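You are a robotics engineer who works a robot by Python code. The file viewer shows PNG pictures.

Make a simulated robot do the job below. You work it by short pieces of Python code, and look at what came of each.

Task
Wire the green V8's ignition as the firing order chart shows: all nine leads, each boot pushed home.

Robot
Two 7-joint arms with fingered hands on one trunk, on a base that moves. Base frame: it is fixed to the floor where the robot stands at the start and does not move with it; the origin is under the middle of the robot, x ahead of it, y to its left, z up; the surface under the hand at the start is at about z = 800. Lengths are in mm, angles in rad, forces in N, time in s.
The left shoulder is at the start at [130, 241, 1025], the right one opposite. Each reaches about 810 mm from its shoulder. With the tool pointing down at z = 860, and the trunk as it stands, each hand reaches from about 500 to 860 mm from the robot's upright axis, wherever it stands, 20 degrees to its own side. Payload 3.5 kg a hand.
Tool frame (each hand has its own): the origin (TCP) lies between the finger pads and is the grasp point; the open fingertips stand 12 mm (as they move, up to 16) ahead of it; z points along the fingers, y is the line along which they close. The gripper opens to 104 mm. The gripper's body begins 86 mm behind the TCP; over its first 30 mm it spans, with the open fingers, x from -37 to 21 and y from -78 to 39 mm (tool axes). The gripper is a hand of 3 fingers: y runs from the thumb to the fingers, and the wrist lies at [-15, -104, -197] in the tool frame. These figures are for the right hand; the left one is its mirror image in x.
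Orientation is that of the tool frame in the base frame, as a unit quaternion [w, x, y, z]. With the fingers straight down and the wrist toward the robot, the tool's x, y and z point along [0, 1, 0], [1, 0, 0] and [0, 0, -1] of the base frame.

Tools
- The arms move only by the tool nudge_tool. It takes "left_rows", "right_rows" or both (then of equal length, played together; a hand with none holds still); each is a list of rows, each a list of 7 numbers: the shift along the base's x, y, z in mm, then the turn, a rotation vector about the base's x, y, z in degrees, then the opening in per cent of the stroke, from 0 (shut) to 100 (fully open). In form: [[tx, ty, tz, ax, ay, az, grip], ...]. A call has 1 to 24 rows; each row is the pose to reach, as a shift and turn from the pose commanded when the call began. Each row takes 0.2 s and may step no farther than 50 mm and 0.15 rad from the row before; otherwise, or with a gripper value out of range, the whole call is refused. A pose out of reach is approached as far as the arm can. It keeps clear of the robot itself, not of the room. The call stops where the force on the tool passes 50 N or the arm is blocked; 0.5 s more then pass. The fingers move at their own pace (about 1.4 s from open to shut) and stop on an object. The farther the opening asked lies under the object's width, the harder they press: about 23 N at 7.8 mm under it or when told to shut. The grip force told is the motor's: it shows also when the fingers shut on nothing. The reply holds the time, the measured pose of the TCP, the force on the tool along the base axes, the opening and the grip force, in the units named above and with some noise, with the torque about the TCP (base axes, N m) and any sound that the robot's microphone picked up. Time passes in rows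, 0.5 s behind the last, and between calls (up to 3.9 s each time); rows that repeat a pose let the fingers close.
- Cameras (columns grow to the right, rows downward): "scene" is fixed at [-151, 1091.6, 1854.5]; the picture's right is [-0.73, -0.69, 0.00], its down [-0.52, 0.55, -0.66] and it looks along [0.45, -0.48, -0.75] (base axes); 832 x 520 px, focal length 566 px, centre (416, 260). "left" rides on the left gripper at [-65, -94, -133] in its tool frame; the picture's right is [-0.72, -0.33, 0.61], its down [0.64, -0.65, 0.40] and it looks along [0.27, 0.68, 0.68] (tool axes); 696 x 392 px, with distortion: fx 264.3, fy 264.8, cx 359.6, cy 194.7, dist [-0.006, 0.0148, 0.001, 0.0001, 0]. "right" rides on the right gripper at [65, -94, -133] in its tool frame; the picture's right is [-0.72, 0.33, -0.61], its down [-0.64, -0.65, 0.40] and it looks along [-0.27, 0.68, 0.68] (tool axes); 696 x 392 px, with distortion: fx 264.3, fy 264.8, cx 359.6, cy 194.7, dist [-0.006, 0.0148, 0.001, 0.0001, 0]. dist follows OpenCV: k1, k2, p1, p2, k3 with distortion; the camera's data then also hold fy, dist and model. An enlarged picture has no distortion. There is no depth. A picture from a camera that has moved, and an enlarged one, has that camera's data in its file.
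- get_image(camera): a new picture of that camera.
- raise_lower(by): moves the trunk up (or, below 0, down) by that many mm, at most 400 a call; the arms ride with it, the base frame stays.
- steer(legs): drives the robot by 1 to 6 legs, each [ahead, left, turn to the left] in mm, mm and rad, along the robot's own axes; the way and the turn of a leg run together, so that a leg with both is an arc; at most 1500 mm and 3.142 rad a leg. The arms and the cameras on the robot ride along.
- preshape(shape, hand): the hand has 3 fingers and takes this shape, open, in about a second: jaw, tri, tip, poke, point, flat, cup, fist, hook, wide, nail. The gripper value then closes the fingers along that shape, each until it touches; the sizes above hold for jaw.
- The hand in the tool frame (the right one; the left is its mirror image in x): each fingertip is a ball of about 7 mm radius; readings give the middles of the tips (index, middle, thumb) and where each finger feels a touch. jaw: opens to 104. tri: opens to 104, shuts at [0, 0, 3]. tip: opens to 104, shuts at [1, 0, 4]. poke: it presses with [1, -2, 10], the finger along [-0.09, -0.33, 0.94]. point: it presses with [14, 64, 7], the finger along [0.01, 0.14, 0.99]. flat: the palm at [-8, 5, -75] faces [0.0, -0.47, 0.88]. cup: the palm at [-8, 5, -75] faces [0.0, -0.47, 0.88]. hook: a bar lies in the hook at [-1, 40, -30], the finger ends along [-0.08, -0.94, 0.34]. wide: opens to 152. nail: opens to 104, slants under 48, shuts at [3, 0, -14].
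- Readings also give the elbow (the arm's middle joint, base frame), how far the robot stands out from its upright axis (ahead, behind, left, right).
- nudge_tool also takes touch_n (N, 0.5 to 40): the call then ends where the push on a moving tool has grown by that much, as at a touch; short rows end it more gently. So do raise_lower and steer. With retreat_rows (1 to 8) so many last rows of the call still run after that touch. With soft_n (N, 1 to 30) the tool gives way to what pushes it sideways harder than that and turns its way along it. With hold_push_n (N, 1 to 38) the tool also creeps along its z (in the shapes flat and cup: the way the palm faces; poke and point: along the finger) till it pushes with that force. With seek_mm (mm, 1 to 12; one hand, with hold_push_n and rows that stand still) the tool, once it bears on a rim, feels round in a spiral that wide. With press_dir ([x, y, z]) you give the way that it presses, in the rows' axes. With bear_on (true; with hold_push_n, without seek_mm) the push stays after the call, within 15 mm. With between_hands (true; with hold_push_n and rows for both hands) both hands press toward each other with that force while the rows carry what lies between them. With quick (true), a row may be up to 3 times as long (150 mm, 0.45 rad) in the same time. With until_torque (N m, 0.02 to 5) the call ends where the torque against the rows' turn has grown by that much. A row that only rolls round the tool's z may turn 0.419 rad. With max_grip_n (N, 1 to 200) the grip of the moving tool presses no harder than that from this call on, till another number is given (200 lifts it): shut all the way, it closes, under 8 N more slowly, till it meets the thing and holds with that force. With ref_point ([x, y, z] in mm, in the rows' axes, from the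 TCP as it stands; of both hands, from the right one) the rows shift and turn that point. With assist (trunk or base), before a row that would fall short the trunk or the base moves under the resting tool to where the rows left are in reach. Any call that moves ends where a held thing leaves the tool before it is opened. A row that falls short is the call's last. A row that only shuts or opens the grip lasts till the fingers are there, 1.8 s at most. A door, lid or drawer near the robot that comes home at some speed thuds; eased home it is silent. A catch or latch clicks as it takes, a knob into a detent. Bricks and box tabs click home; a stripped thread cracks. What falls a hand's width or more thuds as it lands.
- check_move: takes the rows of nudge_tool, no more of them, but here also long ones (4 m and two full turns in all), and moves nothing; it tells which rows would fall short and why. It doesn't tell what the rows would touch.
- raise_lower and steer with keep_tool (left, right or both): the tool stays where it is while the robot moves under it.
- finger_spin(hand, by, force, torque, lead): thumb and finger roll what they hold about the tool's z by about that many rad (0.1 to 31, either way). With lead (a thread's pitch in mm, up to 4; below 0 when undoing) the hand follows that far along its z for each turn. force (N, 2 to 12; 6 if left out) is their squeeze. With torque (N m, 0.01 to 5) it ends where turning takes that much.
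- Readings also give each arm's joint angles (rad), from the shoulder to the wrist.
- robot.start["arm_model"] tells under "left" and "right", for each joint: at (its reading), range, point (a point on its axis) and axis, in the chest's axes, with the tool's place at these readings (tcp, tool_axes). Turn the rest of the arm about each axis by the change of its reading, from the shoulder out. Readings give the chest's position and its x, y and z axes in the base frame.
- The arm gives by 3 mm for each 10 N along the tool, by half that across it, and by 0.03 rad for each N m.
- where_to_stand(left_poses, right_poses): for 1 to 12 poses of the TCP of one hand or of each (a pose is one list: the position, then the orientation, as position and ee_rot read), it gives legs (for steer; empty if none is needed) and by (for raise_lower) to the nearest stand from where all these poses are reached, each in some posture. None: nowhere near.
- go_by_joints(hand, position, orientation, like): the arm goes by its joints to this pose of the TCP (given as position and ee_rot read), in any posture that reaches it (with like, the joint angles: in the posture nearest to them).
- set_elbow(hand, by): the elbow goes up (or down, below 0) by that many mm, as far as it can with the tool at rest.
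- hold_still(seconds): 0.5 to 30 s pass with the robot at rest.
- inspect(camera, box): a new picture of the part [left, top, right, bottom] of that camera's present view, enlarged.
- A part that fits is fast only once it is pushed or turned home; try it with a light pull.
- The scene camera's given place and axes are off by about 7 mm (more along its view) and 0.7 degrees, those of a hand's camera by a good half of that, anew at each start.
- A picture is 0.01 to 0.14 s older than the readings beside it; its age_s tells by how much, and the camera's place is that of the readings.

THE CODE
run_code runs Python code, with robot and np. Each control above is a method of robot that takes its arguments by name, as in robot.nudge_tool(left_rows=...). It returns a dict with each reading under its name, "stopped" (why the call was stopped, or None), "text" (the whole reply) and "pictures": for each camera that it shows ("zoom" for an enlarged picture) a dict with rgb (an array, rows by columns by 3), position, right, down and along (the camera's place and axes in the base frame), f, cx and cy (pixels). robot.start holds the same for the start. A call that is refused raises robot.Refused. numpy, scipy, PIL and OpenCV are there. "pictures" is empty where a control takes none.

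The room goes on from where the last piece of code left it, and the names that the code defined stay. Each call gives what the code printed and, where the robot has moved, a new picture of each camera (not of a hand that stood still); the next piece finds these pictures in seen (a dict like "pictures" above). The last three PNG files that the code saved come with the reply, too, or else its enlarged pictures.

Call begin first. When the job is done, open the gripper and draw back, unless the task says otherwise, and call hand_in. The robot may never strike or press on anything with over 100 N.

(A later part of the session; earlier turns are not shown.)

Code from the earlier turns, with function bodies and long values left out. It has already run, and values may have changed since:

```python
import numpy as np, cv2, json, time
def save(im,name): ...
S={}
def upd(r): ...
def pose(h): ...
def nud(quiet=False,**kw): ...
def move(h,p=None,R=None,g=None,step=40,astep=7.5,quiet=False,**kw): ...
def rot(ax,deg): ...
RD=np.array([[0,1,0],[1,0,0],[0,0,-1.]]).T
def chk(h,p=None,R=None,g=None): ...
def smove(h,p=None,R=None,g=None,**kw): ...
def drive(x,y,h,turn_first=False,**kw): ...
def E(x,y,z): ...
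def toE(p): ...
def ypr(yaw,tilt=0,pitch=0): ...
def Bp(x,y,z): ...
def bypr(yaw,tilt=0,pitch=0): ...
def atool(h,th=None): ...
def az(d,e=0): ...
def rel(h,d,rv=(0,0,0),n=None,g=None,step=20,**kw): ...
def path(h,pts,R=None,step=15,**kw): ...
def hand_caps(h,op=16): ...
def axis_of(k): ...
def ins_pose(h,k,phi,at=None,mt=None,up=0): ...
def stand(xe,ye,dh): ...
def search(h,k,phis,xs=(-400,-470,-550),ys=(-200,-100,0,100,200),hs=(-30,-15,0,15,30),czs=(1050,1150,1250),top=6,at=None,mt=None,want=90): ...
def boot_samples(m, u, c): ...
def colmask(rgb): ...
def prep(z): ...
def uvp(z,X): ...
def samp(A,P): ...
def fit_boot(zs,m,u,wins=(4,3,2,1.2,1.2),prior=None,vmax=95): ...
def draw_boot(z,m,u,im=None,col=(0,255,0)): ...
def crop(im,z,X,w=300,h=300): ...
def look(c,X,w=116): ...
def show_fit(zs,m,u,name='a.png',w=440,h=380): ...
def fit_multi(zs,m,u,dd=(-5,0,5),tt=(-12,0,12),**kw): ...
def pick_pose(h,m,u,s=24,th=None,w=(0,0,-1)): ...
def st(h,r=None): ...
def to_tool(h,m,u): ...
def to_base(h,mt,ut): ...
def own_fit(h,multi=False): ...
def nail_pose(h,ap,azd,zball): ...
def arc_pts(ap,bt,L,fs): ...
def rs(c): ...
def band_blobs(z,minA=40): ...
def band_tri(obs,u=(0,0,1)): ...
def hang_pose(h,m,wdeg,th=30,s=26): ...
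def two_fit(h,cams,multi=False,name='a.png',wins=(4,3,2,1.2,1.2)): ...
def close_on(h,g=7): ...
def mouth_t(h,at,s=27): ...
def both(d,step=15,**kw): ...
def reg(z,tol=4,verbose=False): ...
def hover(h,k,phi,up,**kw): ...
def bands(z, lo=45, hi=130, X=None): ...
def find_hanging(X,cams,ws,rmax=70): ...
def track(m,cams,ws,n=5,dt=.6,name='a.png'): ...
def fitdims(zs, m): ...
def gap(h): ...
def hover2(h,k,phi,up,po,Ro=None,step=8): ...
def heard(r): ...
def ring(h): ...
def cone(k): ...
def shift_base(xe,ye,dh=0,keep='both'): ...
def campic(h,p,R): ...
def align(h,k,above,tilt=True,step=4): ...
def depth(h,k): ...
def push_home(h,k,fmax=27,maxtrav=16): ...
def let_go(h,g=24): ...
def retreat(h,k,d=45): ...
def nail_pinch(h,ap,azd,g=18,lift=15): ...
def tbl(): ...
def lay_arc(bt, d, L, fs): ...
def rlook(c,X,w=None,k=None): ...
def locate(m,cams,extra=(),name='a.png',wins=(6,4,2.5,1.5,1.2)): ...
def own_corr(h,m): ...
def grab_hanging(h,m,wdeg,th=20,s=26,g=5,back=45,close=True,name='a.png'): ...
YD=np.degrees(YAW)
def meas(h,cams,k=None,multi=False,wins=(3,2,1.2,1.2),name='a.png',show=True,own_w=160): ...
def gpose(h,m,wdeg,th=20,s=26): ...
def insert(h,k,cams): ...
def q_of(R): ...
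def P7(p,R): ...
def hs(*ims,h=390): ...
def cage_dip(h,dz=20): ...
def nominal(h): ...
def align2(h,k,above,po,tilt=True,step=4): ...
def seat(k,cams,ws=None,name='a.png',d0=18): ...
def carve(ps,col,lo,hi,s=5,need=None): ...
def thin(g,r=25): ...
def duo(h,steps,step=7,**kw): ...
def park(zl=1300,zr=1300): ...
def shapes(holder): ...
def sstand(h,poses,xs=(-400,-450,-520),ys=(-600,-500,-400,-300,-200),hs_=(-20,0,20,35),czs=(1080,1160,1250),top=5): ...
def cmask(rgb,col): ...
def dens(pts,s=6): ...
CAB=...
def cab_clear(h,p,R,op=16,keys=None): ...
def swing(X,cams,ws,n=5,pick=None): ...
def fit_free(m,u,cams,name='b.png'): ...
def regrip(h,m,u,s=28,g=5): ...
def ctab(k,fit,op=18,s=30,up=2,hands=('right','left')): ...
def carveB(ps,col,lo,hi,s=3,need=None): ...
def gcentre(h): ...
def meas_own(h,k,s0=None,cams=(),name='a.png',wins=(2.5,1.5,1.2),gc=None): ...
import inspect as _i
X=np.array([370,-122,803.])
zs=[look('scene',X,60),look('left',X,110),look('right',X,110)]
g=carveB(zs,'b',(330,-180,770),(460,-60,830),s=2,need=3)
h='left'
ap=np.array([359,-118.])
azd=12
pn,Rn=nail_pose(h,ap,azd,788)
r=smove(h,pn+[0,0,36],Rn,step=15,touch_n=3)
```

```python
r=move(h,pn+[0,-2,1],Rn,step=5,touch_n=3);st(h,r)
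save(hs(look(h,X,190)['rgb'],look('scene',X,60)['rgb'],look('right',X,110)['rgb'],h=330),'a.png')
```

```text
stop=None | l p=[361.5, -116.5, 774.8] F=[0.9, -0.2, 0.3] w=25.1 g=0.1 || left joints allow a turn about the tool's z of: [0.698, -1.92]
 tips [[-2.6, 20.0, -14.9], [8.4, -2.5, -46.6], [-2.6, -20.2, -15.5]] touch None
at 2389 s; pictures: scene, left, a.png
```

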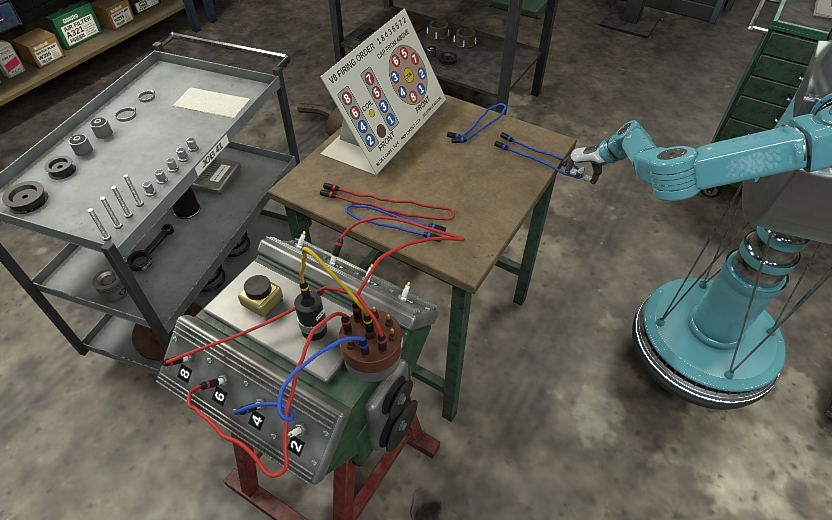

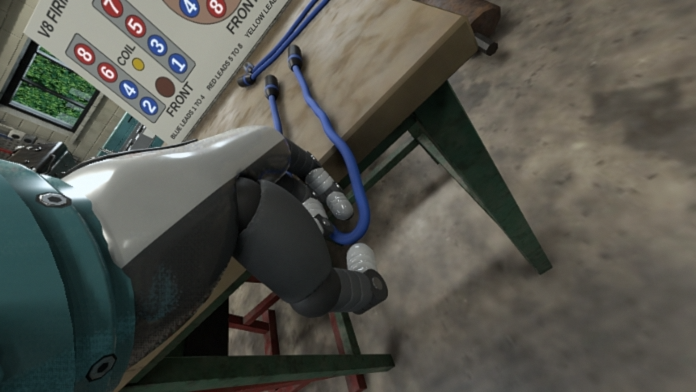

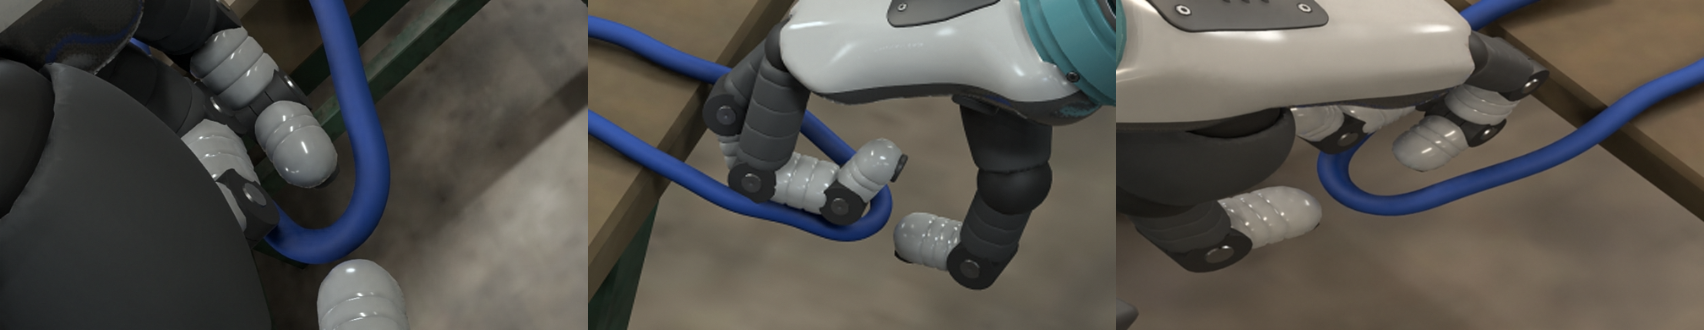

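```python
move(h,pn+[0,-2,32],Rn,g=34,step=8,quiet=True)
d=az(azd)*12+az(azd+90)*(-4)
move(h,pn+d+[0,0,32],Rn,step=6,quiet=True)
r=move(h,pn+d+[0,0,1],Rn,step=5,touch_n=3);st(h,r)
zs=[look(h,X,190),look('scene',X,60),look('right',X,110)]
g=carveB(zs,'b',(330,-180,760),(400,-60,830),s=2,need=3)
for c,n in sorted(thin(g,12),key=lambda t:t[0][0]): print(c.round().tolist(),n)
p,R=pose(h);print((np.array(S['left_fingertips'])@R.T+p).round())
save(hs(*[z['rgb'] for z in zs],h=330),'a.png')
```

```text
stop=None | l p=[371.9, -117.4, 775.0] F=[0.1, -0.1, 0.5] w=34.8 g=0.1 || left joints allow a turn about the tool's z of: [0.698, -1.745]
 tips [[-1.2, 24.4, -13.7], [7.9, -2.9, -46.9], [-0.9, -26.4, -15.3]] touch [[-1.2, 53.0, -25.2], None, None]
[358.0, -117.0, 792.0] 95
[362.0, -113.0, 804.0] 8
[362.0, -109.0, 785.0] 33
[362.0, -127.0, 783.0] 56
[367.0, -103.0, 789.0] 12
[369.0, -122.0, 773.0] 57
[371.0, -133.0, 788.0] 10
[380.0, -123.0, 771.0] 35
[392.0, -121.0, 770.0] 33
[394.0, -135.0, 795.0] 19
[400.0, -120.0, 768.0] 8
[400.0, -134.0, 796.0] 4
[[ 396. -114.  789.]
 [ 368. -110.  822.]
 [ 346. -124.  790.]]
at 2393 s; pictures: scene, left, a.png
```

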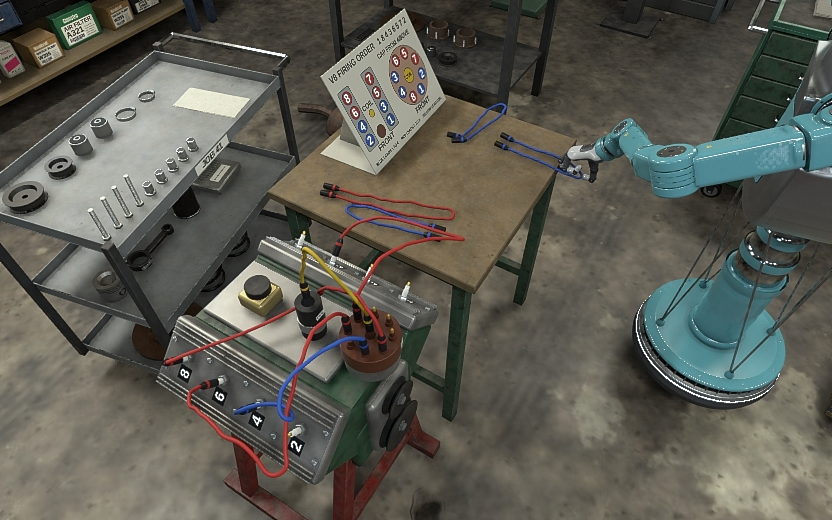

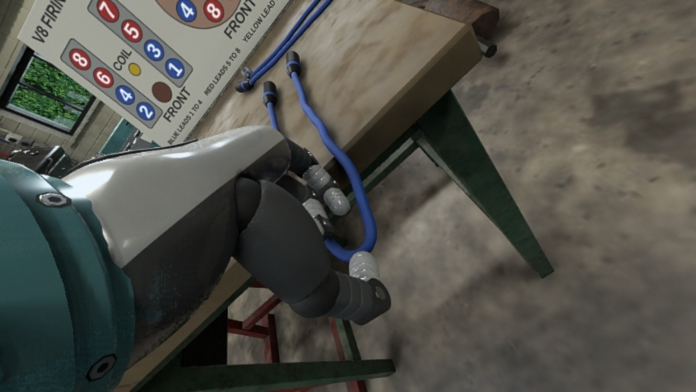

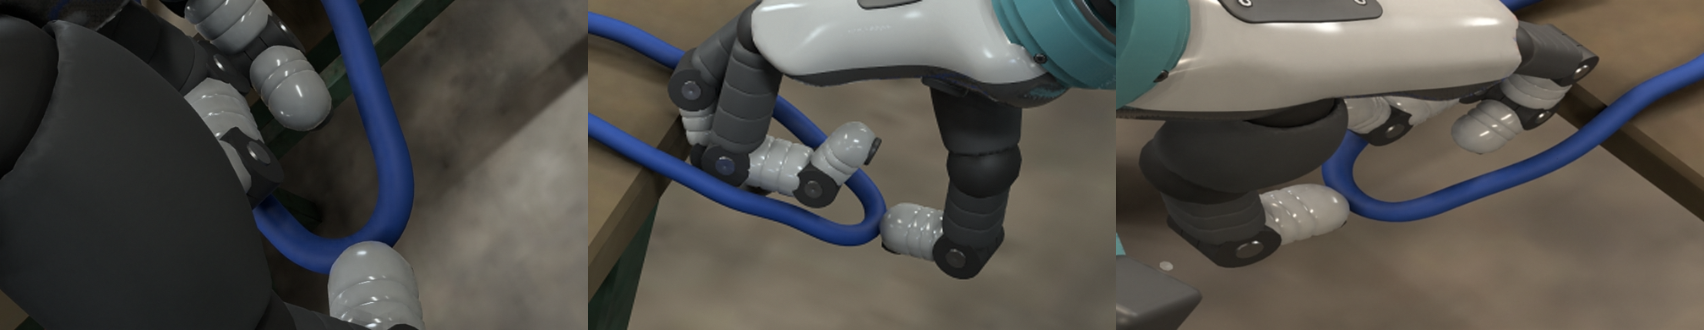

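```python
r=rel(h,az(azd)*-7+az(azd+90)*-2,step=3,touch_n=3);st(h,r)
upd(robot.hold_still(seconds=.6))
zs=[look(h,X,190),look('scene',X,60),look('right',X,110)]
g=carveB(zs,'b',(330,-180,760),(400,-60,830),s=2,need=3)
for c,n in sorted(thin(g,12),key=lambda t:t[0][0]): print(c.round().tolist(),n)
p,R=pose(h);print((np.array(S['left_fingertips'])@R.T+p).round())
save(hs(*[z['rgb'] for z in zs],h=330),'a.png')
```

```text
stop=None | l p=[365.4, -120.2, 775.5] F=[-0.5, 0.1, 0.6] w=34.8 g=0.0 || left joints allow a turn about the tool's z of: [0.698, -1.745]
 tips [[-1.2, 24.4, -13.7], [9.3, -3.9, -46.7], [-0.9, -26.4, -15.3]] touch None
[356.0, -119.0, 794.0] 164
[359.0, -112.0, 789.0] 21
[362.0, -127.0, 790.0] 29
[366.0, -121.0, 781.0] 42
[376.0, -121.0, 777.0] 40
[386.0, -134.0, 799.0] 20
[387.0, -120.0, 775.0] 50
[395.0, -135.0, 800.0] 15
[397.0, -119.0, 773.0] 41
[[ 389. -116.  789.]
 [ 360. -113.  822.]
 [ 339. -127.  791.]]
at 2394 s; pictures: scene, left, a.png
```

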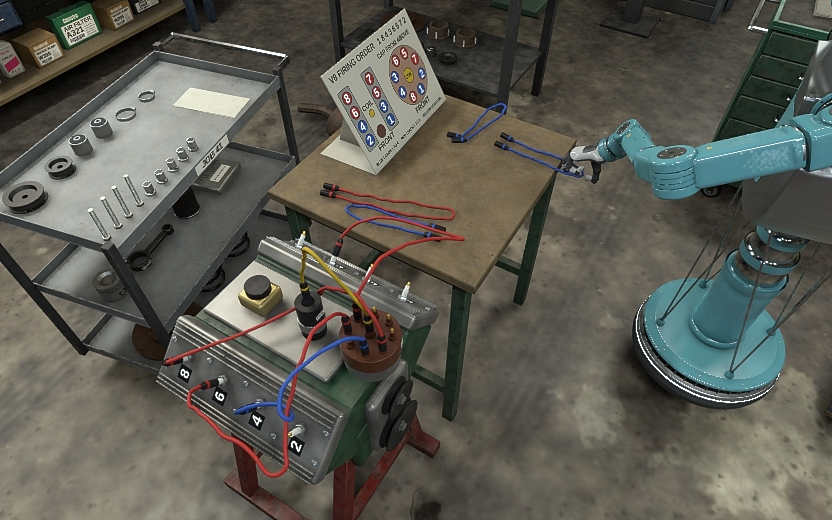

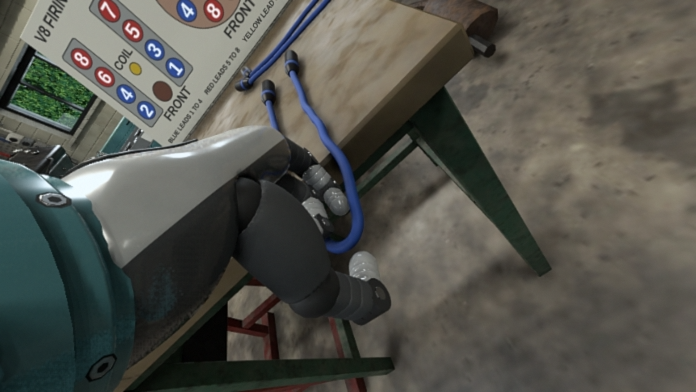

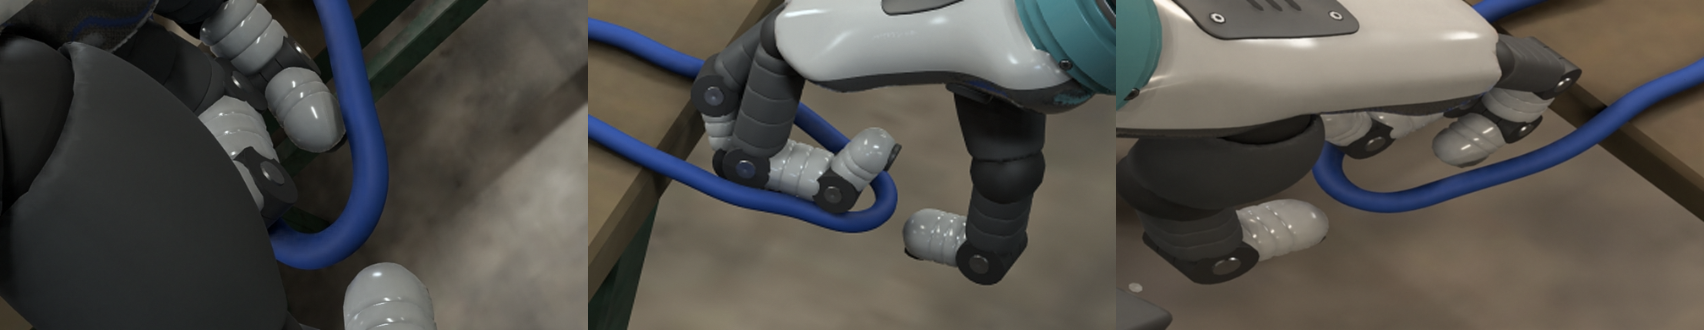

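```python
r=rel(h,az(azd)*1+az(azd+90)*-1+[0,0,-4],step=2,touch_n=3,quiet=True)
upd(robot.hold_still(seconds=.5))
zs=[look(h,X,190),look('scene',X,60),look('right',X,110)]
g=carveB(zs,'b',(340,-140,770),(362,-100,830),s=1.5,need=3)
p,R=pose(h);T=(np.array(S['left_fingertips'])@R.T+p);print(g.mean(0).round(1),T.round())
if g.mean(0)[2]-T[2][2]>4.5:
    r=nud(**{h+'_rows':[[0,0,0,0,0,0,g_] for g_ in (28,22,16,10,5,0,0,0)]},max_grip_n=8);st(h,r)
    r=rel(h,[0,0,35],step=6);st(h,r)
    zs=[look(h,pose(h)[0]+[0,0,18],190),look('scene',pose(h)[0]+[0,0,18],60),look('right',pose(h)[0]+[0,0,18],110)]
save(hs(*[z['rgb'] for z in zs],h=330),'a.png')
```

```text
[ 357.7 -119.8  790.5] [[ 391. -117.  785.]
 [ 361. -114.  818.]
 [ 341. -127.  786.]]
at 2396 s; pictures: scene, left, a.png
```

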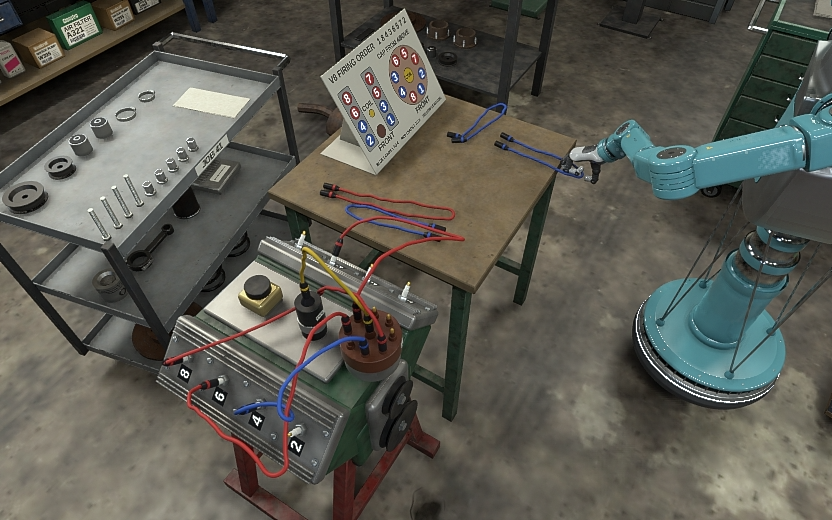

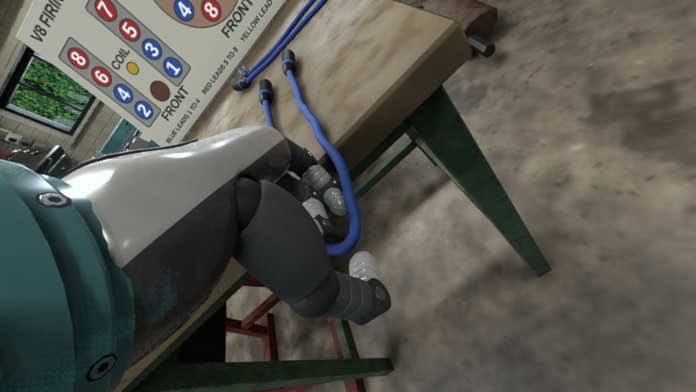

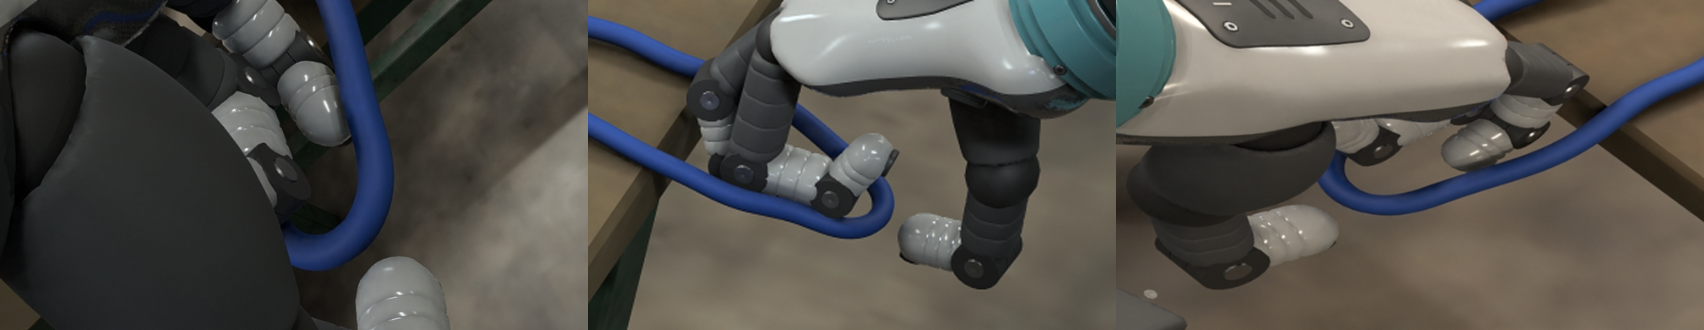

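```python
p,R=pose(h);c=p+R@[-1,-1,-14.5];R2=rot(az(azd),14)@R
r=smove(h,c-R2@[-1,-1,-14.5]+az(azd+90)*3,R2,step=3,astep=3,touch_n=3,quiet=True)
upd(robot.hold_still(seconds=.5))
zs=[look(h,X,190),look('scene',X,60),look('right',X,110)]
g=carveB(zs,'b',(340,-140,770),(362,-100,830),s=1.5,need=3)
p,R=pose(h);T=(np.array(S['left_fingertips'])@R.T+p);print(g.mean(0).round(1),T.round())
save(hs(*[z['rgb'] for z in zs],h=330),'b.png')
if g.mean(0)[2]-T[2][2]>4.5:
    r=nud(**{h+'_rows':[[0,0,0,0,0,0,g_] for g_ in (28,22,16,10,5,0,0,0)]},max_grip_n=8);st(h,r)
    r=rel(h,[0,0,35],step=6);st(h,r)
    zs=[look(h,pose(h)[0]+[0,0,18],190),look('scene',pose(h)[0]+[0,0,18],60),look('right',pose(h)[0]+[0,0,18],110)]
    save(hs(*[z['rgb'] for z in zs],h=330),'a.png')
```

```text
[ 361.1 -128.   796.5] [[ 389. -113.  785.]
 [ 362. -117.  820.]
 [ 340. -124.  787.]]
stop=None | l p=[364.4, -114.2, 771.9] F=[-1.5, -0.7, 0.5] w=0.3 g=6.7 || left joints allow a turn about the tool's z of: [0.873, -1.396]
 tips [[-4.3, 3.9, -12.4], [9.0, -3.9, -47.6], [-2.4, -6.1, -13.0]] touch None
stop=None | l p=[365.9, -116.1, 806.9] F=[0.4, 0.2, -0.5] w=0.3 g=7.6 || left joints allow a turn about the tool's z of: [2.094, -1.571]
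 tips [[-3.7, 2.7, -13.2], [9.0, -1.6, -59.6], [-1.0, -5.3, -14.6]] touch None
at 2405 s; pictures: scene, left, b.png, a.png
```

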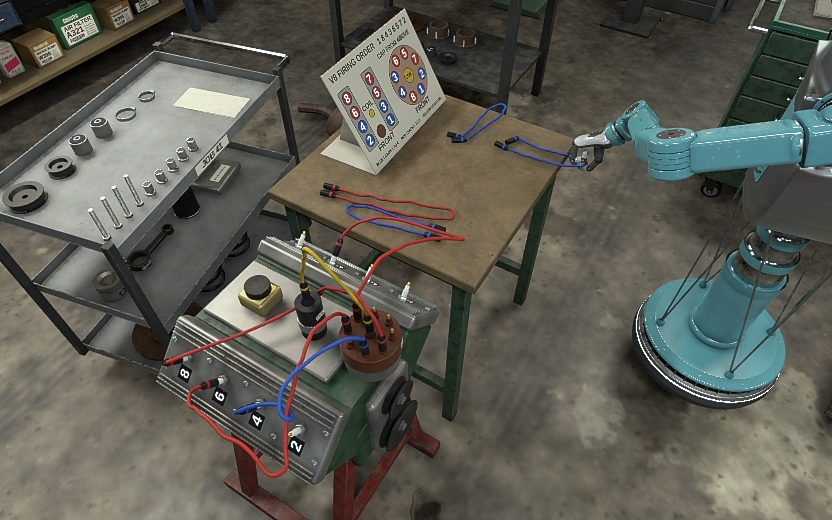

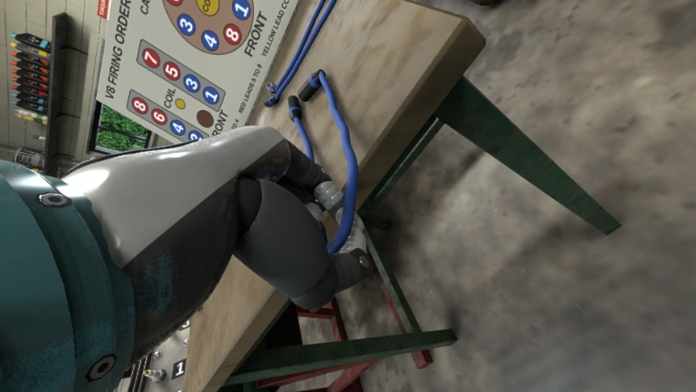

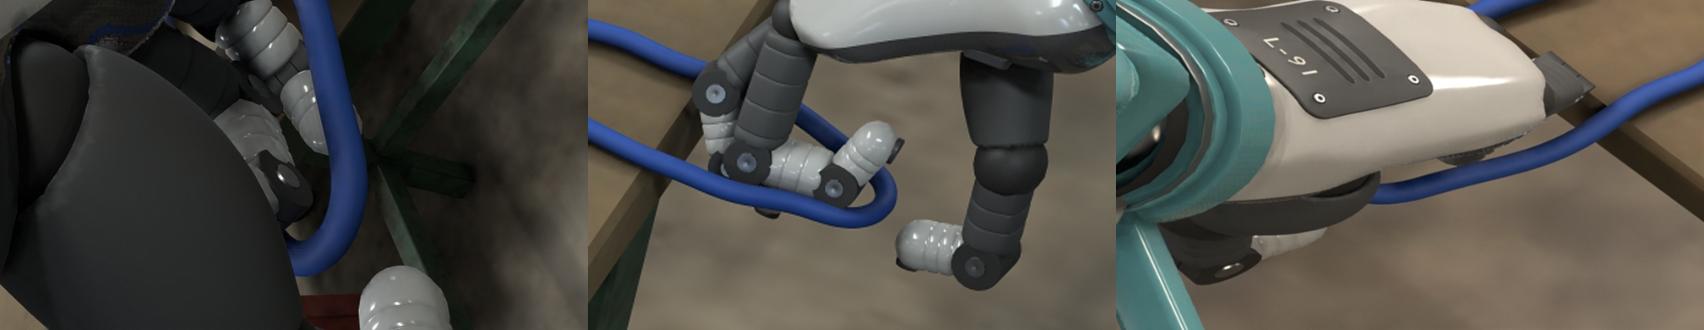

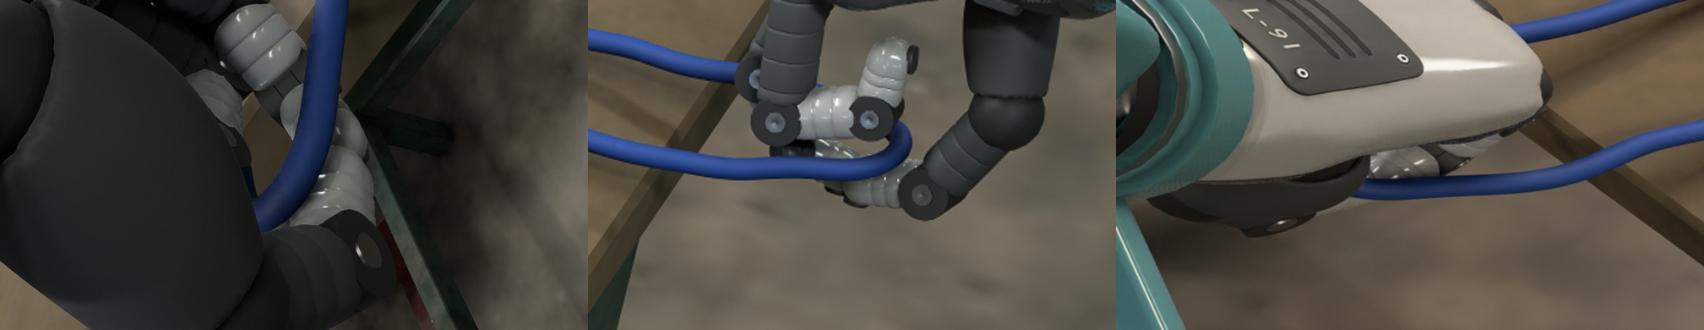

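```python
R0=rot([0,0,1],azd)@RD
r=path(h,[[385,-112,880],[430,-104,950],[490,-94,1010],[520,-90,1060],[520,-90,1120]],R=R0,step=14,quiet=True)
print(r['stopped'] if r else None,pose(h)[0],S['left_contact_force'],S['left_grip_width'])
save(hs(look('scene',[520,-90,980],130)['rgb'],look('right',[520,-90,980],330)['rgb']),'a.png')
```

```text
None [ 522.   -88.6 1121. ] [0.5, -0.1, -0.4] 0.3
at 2414 s; pictures: scene, left, a.png
```

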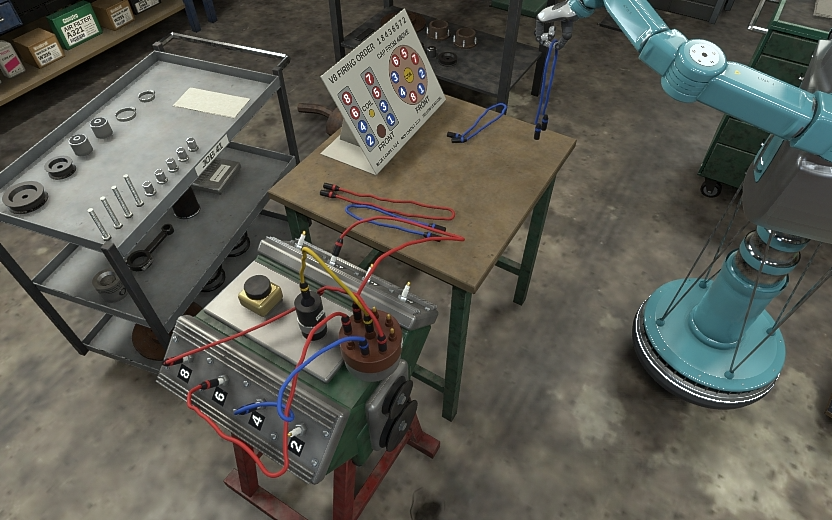

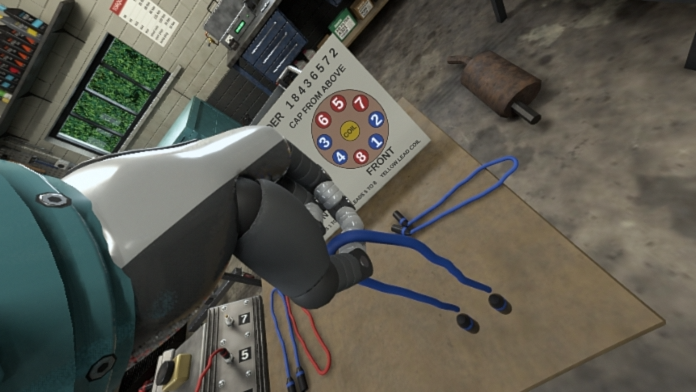

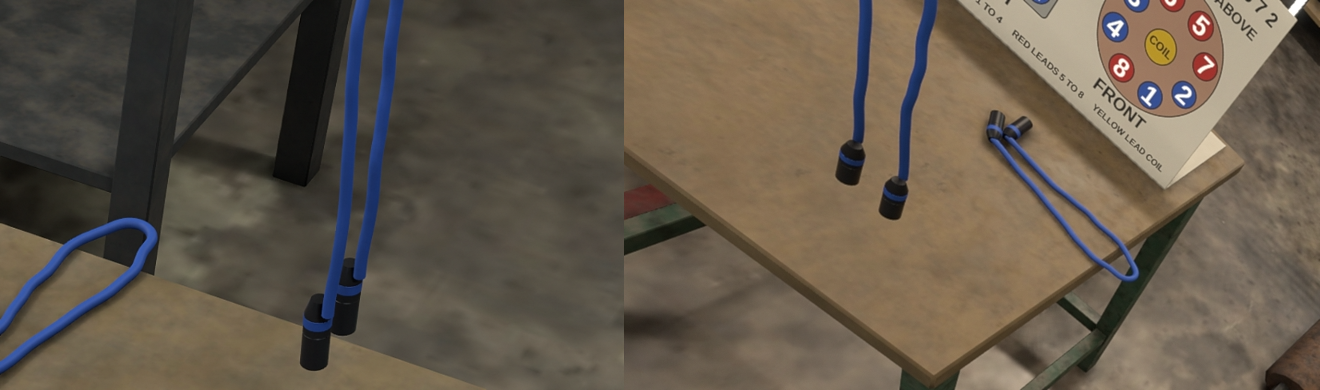

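```python
smove(h,Bp(520,240,1200),bypr(0),step=12,quiet=True)
smove(h,Bp(470,200,1340),bypr(0),step=12,quiet=True)
print(pose(h)[0],np.round(S['left_joint angles'],2))
at=atool('right',np.radians(20));mt=np.array([0,1,3.])+at*28
o=search('right','c1',[45,55,65],xs=(-450,-520,-590,-660),ys=(-150,-50,50,150),hs=(-15,0,15),czs=(1190,1270),at=at,mt=mt,top=10)
```

```text
[ 273.8  -67.5 1340.2] [ 2.5  0.7 -1.4  1.5  1.6 -1.8  0.9]
(1.64, 65, -590, 150, -15, 1270, 0.72, [1.1, 0.3, -1.1, 1.6, 0.5, -1.3, 1.4], (161.1, 'c8'), (3.0, 'c2'), [-170.0, -47.0, 1165.0])
(1.64, 65, -660, 150, 0, 1270, 0.75, [1.0, 0.5, -1.0, 1.6, 0.5, -1.3, 1.4], (161.1, 'c8'), (3.0, 'c2'), [-170.0, -47.0, 1165.0])
(1.6, 65, -660, 50, 0, 1270, 0.66, [1.1, 0.3, -1.1, 1.4, 0.4, -1.3, 1.5], (161.1, 'c8'), (3.0, 'c2'), [-170.0, -47.0, 1165.0])
(1.59, 65, -660, 150, 15, 1270, 0.66, [0.8, 1.0, -0.8, 1.9, 0.6, -1.3, 1.6], (161.1, 'c8'), (3.0, 'c2'), [-170.0, -47.0, 1165.0])
(1.55, 55, -660, 150, 0, 1270, 0.62, [1.0, 0.5, -1.0, 1.6, 0.4, -1.4, 1.6], (157.8, 'c8'), (5.5, 'c2'), [-173.0, -24.0, 1165.0])
(1.55, 65, -590, 150, 0, 1270, 0.62, [0.9, 0.7, -1.0, 1.9, 0.5, -1.4, 1.5], (161.1, 'c8'), (3.0, 'c2'), [-170.0, -47.0, 1165.0])
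(1.55, 65, -660, 150, -15, 1190, 0.62, [1.4, 0.2, -1.2, 1.4, 0.7, -1.3, 1.3], (161.1, 'c8'), (3.0, 'c2'), [-170.0, -47.0, 1165.0])
(1.52, 55, -590, 150, -15, 1270, 0.59, [1.1, 0.3, -1.1, 1.6, 0.4, -1.4, 1.6], (157.8, 'c8'), (5.5, 'c2'), [-173.0, -24.0, 1165.0])
(1.52, 65, -660, 150, 0, 1190, 0.59, [1.3, 0.6, -1.1, 1.7, 0.7, -1.4, 1.5], (161.1, 'c8'), (3.0, 'c2'), [-170.0, -47.0, 1165.0])
(1.51, 55, -660, 150, -15, 1190, 0.58, [1.4, 0.2, -1.2, 1.4, 0.6, -1.4, 1.5], (157.8, 'c8'), (5.5, 'c2'), [-173.0, -24.0, 1165.0])
229
at 2426 s; pictures: scene, left
```

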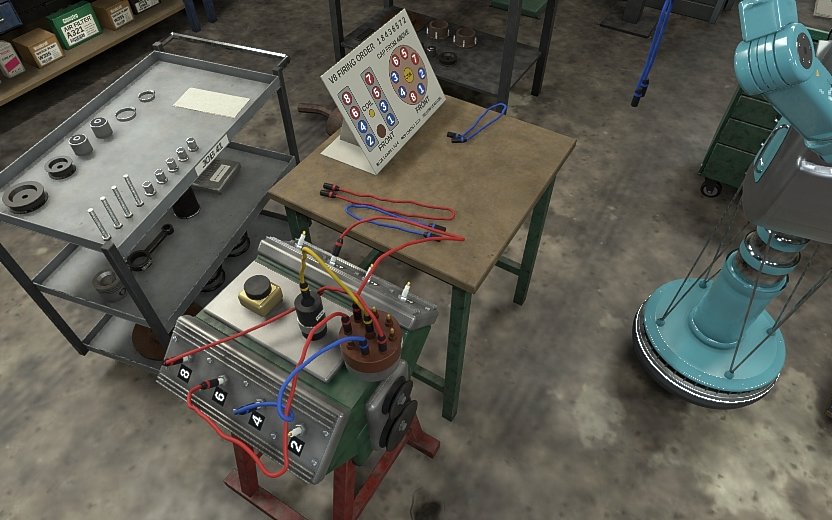

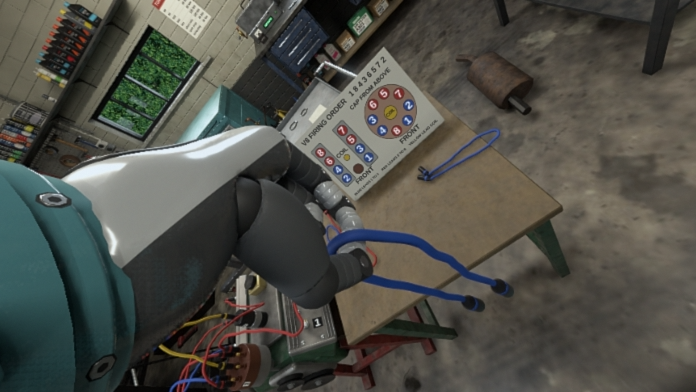

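```python
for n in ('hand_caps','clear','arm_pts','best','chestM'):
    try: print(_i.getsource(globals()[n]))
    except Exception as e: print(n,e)
P,Rr=hand_caps('right',18);print(len(P),np.round(np.c_[P,Rr])[::max(1,len(P)//40)].tolist())
```

```text
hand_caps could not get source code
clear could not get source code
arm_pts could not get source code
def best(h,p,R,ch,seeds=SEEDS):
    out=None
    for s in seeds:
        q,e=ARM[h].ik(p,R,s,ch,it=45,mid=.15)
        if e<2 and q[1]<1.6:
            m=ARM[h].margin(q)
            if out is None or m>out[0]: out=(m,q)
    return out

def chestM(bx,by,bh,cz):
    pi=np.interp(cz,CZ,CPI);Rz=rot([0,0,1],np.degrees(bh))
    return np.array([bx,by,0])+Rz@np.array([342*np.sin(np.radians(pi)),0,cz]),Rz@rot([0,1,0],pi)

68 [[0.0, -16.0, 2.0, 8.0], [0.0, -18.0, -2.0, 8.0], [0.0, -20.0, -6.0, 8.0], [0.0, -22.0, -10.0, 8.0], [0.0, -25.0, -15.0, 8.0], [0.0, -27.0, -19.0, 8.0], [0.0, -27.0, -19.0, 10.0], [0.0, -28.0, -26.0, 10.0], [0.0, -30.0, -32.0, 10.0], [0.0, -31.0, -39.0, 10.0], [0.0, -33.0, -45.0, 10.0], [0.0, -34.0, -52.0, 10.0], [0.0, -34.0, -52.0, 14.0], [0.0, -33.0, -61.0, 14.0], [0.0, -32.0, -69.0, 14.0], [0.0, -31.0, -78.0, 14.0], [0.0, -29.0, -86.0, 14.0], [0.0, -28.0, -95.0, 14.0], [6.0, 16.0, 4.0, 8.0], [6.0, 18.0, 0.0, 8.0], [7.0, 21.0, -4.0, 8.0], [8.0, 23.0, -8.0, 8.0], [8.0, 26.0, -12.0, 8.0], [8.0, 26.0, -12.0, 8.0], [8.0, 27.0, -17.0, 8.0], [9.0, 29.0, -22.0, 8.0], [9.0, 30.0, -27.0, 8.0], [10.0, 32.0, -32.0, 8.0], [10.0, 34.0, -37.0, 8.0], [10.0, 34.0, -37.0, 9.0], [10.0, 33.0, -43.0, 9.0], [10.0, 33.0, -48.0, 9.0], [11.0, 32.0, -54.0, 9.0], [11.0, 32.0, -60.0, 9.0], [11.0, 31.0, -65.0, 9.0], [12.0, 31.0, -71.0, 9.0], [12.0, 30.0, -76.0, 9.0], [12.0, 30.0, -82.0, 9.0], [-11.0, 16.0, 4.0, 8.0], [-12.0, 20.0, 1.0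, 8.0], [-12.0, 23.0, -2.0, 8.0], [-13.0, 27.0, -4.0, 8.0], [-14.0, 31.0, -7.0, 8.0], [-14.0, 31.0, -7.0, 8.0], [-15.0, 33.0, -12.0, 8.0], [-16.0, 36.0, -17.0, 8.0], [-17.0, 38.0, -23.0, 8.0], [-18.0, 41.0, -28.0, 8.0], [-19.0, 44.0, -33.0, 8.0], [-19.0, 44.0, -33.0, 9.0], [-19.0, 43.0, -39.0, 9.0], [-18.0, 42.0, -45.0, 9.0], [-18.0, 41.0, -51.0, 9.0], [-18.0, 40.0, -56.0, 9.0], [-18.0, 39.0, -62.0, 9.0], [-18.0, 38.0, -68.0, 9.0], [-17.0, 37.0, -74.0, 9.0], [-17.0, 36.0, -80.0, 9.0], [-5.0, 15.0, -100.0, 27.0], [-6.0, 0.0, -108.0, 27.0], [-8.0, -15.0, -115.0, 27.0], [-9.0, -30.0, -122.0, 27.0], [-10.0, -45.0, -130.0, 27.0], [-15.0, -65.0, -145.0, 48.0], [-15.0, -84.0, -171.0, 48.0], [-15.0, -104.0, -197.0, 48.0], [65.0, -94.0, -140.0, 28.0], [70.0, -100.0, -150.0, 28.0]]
at 2426 s; pictures: none, as the robot has not moved
```

```python
def hpts(h,p,R,op=18):
    P,Rr=hand_caps(h,op);return np.array(P)@R.T+p,np.array(Rr)
def hh(pl,Rl,pr,Rr_):
    A,ra=hpts('left',pl,Rl);B,rb=hpts('right',pr,Rr_);return float((np.linalg.norm(A[:,None]-B[None],axis=2)-ra[:,None]-rb[None]).min())
def seg_clear(h,p,R,a,b,skip0=0):
    A,ra=hpts(h,p,R);L=np.linalg.norm(b-a);Q=np.array([a+(b-a)*t for t in np.linspace(skip0/L,1,30)])
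    return float((np.linalg.norm(A[:,None]-Q[None],axis=2)-ra[:,None]-3.5).min())
def hang_clear(rg,L=270):
    Q=np.array([rg-[0,0,t] for t in np.linspace(20,L,26)]);rad=np.where(np.linspace(20,L,26)>L-50,9,3.5)
    o=[(float((np.linalg.norm(Q[:,None]-c[None],axis=2)-rad[:,None]-3.5).min()),k_) for k_,c in CAB.items()]
    q=toE(rg);o.append((float(np.hypot(q[0],q[1])-63-9) if q[2]-L<1000 else 99,'cap'))
    return min(o)
def ringsearch(h,k,phis,G,Xs,Ys,yaws,L=270,top=12,s=28):
    o_='left' if h=='right' else 'right';at=atool(h,np.radians(20));mt=np.array([0,1,3.])+at*s;out=[]
    for phi in phis:
        p,R=ins_pose(h,k,phi,at,mt,0);cn=toE(cone(k))
        for x in Xs:
            for y in Ys:
                d2=G*G-(x-cn[0])**2-(y-cn[1])**2
                if d2<60**2: continue
                rg=E(x,y,cn[2]+np.sqrt(d2));c1=seg_clear(h,p,R,cone(k)-axis_of(k)*15,rg,40);c2=seg_clear(h,p,R,rg,rg-[0,0,L]);c3=hang_clear(rg,L)
                for yw in yaws:
                    Ro=ypr(yw);po=rg-Ro@[0,0,-20];a={h:(p,R),o_:(po,Ro)}
                    c0=hh(*a['left'],*a['right']);out.append((round(min(c0-10,c1+10,c2-10,c3[0]),0),phi,toE(rg).round().tolist(),yw,round(c0),round(c1),round(c2),round(c3[0]),c3[1]))
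    out.sort(key=lambda t:(-t[0],-t[4]))
    for phi in phis:
        for t in [t for t in out if t[1]==phi][:top]: print(t)
ringsearch('right','c1',(55,75,90),200,range(-160,41,20),range(20,161,20),(-30,-60,-90,-120),top=5)
```

```text
(42.0, 55, [-40.0, 160.0, 1093.0], -60, 73, 32, 109, 50, '4')
(42.0, 55, [-40.0, 160.0, 1093.0], -30, 67, 32, 109, 50, '4')
(42.0, 55, [-40.0, 160.0, 1093.0], -90, 63, 32, 109, 50, '4')
(42.0, 55, [-40.0, 160.0, 1093.0], -120, 59, 32, 109, 50, '4')
(41.0, 55, [-40.0, 140.0, 1124.0], -30, 72, 31, 85, 43, '4')
(50.0, 75, [-40.0, 160.0, 1093.0], -60, 106, 40, 140, 50, '4')
(50.0, 75, [-40.0, 160.0, 1093.0], -90, 96, 40, 140, 50, '4')
(50.0, 75, [-40.0, 160.0, 1093.0], -120, 91, 40, 140, 50, '4')
(50.0, 75, [-40.0, 160.0, 1093.0], -30, 88, 40, 140, 50, '4')
(48.0, 75, [-60.0, 160.0, 1091.0], -60, 94, 38, 132, 68, '4')
(51.0, 90, [-60.0, 160.0, 1091.0], -60, 117, 41, 155, 68, '4')
(51.0, 90, [-80.0, 160.0, 1084.0], -30, 116, 41, 150, 87, '4')
(51.0, 90, [-60.0, 160.0, 1091.0], -30, 113, 41, 155, 68, '4')
(51.0, 90, [-60.0, 140.0, 1122.0], -30, 110, 41, 132, 62, '4')
(51.0, 90, [-60.0, 160.0, 1091.0], -90, 110, 41, 155, 68, '4')
at 2426 s; pictures: none, as the robot has not moved
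```

```python
drive(*stand(-660,110,0))
r=upd(robot.raise_lower(by=60));print(S['chest position'],toE(pose('left')[0]),toE(pose('right')[0]))
r=smove('left',E(-110,80,1320),ypr(-35),step=10,astep=3,quiet=True)
print(toE(pose('left')[0]),np.round(S['left_joint angles'],2))
pg,Rg=gpose('right',E(-125,60,1070),YD+58,20,28)
print(chk('right',pg-az(YD+58)*110+[0,0,20],Rg))
```

```text
stop=None | l p=[70.2, 996.5, 1339.6] F=[0.2, 0.1, -0.4] w=0.3 g=7.2 | r p=[140.5, 552.8, 1298.2] F=[0.4, -0.5, -0.1] w=37.3 g=0.1
base [-349.0, 704.5, 0.207]
[-316.0, 713.9, 1249.3] [-180.1  325.2 1399.6] [-206.2 -123.5 1355.2]
[-111.2   80.8 1321.3] [ 2.1  0.  -1.2  1.   1.5 -1.5  0.4]
(True, 'every row is in reach\nright fingertips at the last pose, as now bent (base frame): [[171.0, 648.0, 1120.0], [164.0, 632.0, 1114.0], [118.0, 657.0, 1118.0]]')
at 2444 s; pictures: scene, right, left
```

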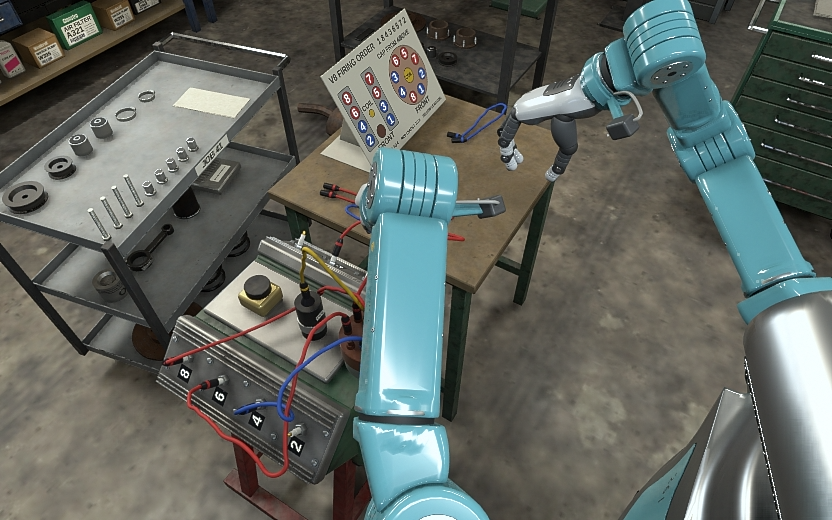

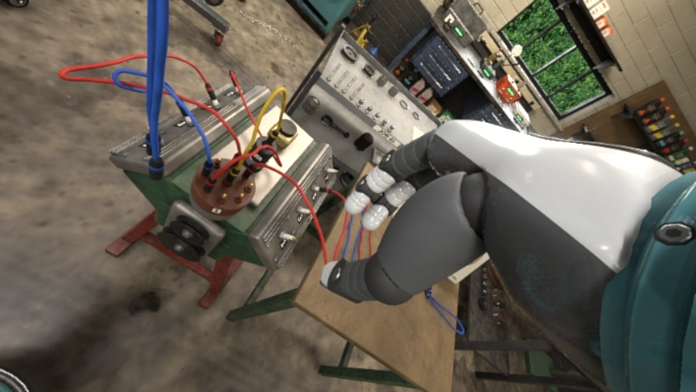

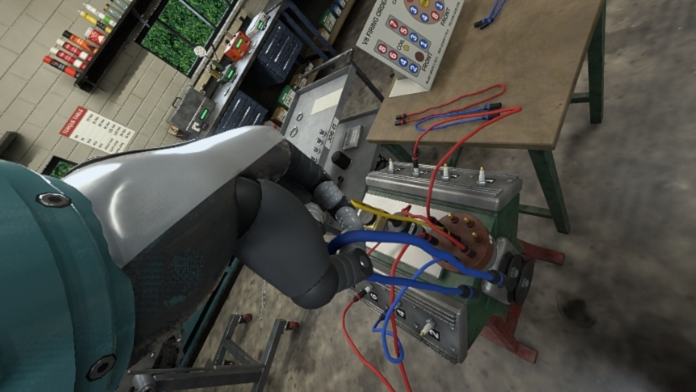

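```python
smove('right',pg-az(YD+58)*110+[0,0,20],Rg,step=25,quiet=True)
upd(robot.hold_still(seconds=25))
X=E(-111,80,1095)
zs,out=find_hanging(X,['right','left'],[220,160],rmax=80)
for m,e in out: print(toE(m).round(1),round(e,2))
save(hs(*[z['rgb'] for z in zs]),'a.png')
```

```text
[-111.9   95.8 1079.7] 0.31
[-137.4   65.4 1083.5] 0.28
at 2477 s; pictures: scene, right, a.png
```

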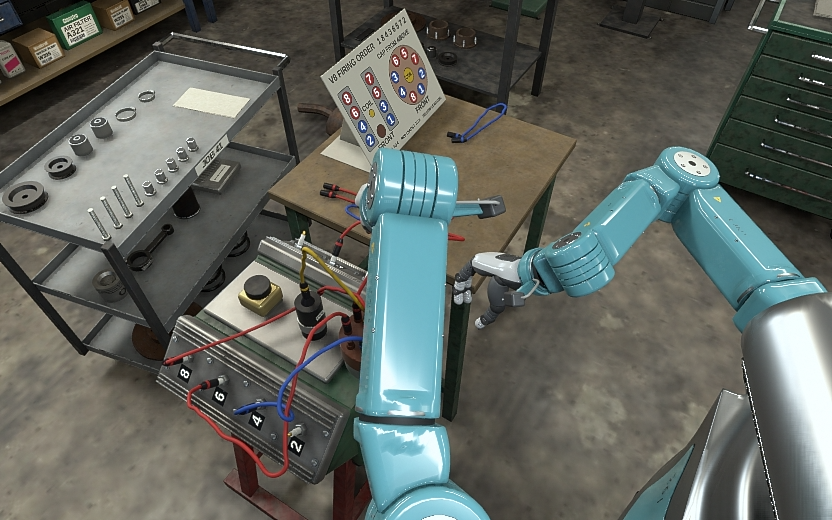

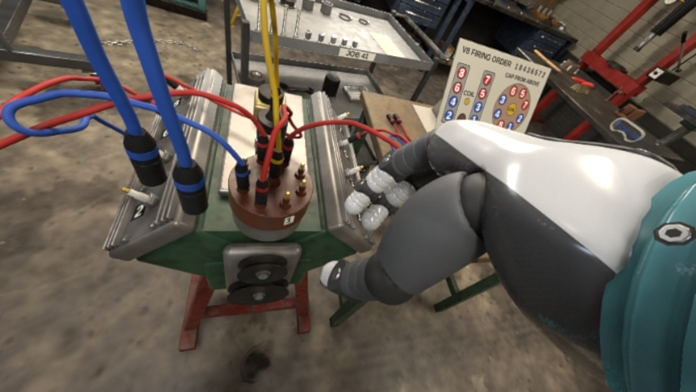

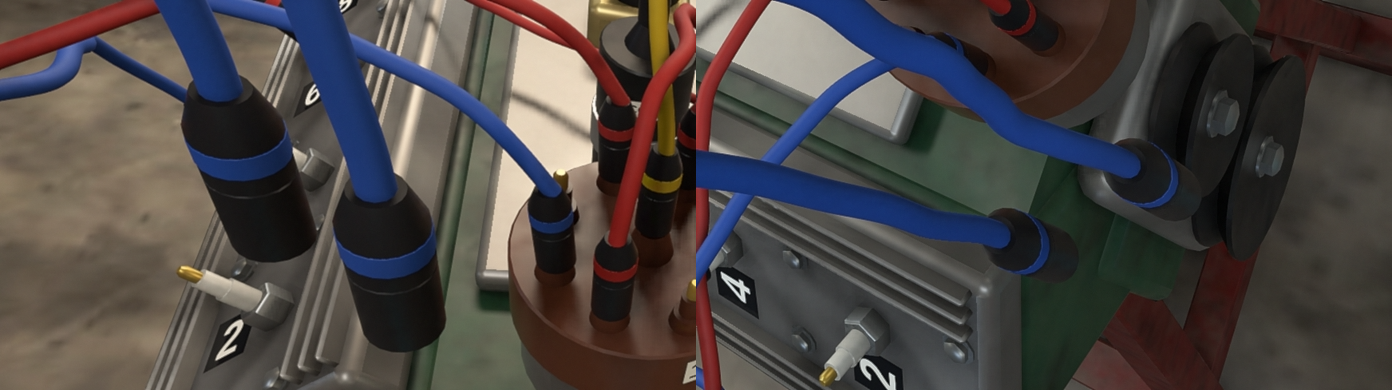

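```python
m=min(out,key=lambda o:toE(o[0])[1])[0]
c,sp=swing(m,['right','left'],[150,130],n=4)
if sp>6:
    upd(robot.hold_still(seconds=20));c,sp=swing(c,['right','left'],[150,130],n=4)
m,zs=locate(c,['right','left'],name='b.png')
if sp<=6 and np.linalg.norm(m-c)<5:
    m[:2]=(m[:2]+c[:2])/2
    h='right';r=grab_hanging(h,m,YD+58,th=20,s=28)
```

```text
[-137.6   65.4 1083.3]
   [-137.1   65.7 1083.3]
   [-137.4   65.4 1083.3]
   [-137.1   65.6 1083.4]
centre [-137.3   65.6 1083.4] span [0.4 0.4 0.1]
boot [-138.5   64.  1085.1] [0.0, 0.02, 1.0] [(78, 94), (32, 69)] [(3, [0.2, 0.1]), (4, [0.0, -0.1])]
own view [0.4 0.4 0.3] [(78, 90)]
stop=None | r p=[168.4, 753.3, 1117.8] F=[0.0, 0.1, -1.0] w=37.3 g=0.1 || right joints allow a turn about the tool's z of: [1.047, -1.396]
stop=None | r p=[168.5, 753.4, 1117.9] F=[-0.3, 0.3, -0.8] w=14.2 g=22.8 || right joints allow a turn about the tool's z of: [1.047, -1.396]
 tips [[8.9, 14.2, 3.2], [-9.7, 12.0, 2.6], [0.9, -8.4, 1.9]] touch [[7.2, 11.3, 1.9], [-4.5, 9.2, 9.0], [1.4, -3.8, 2.8]]
at 2493 s; pictures: scene, right, b.png, a.png
```

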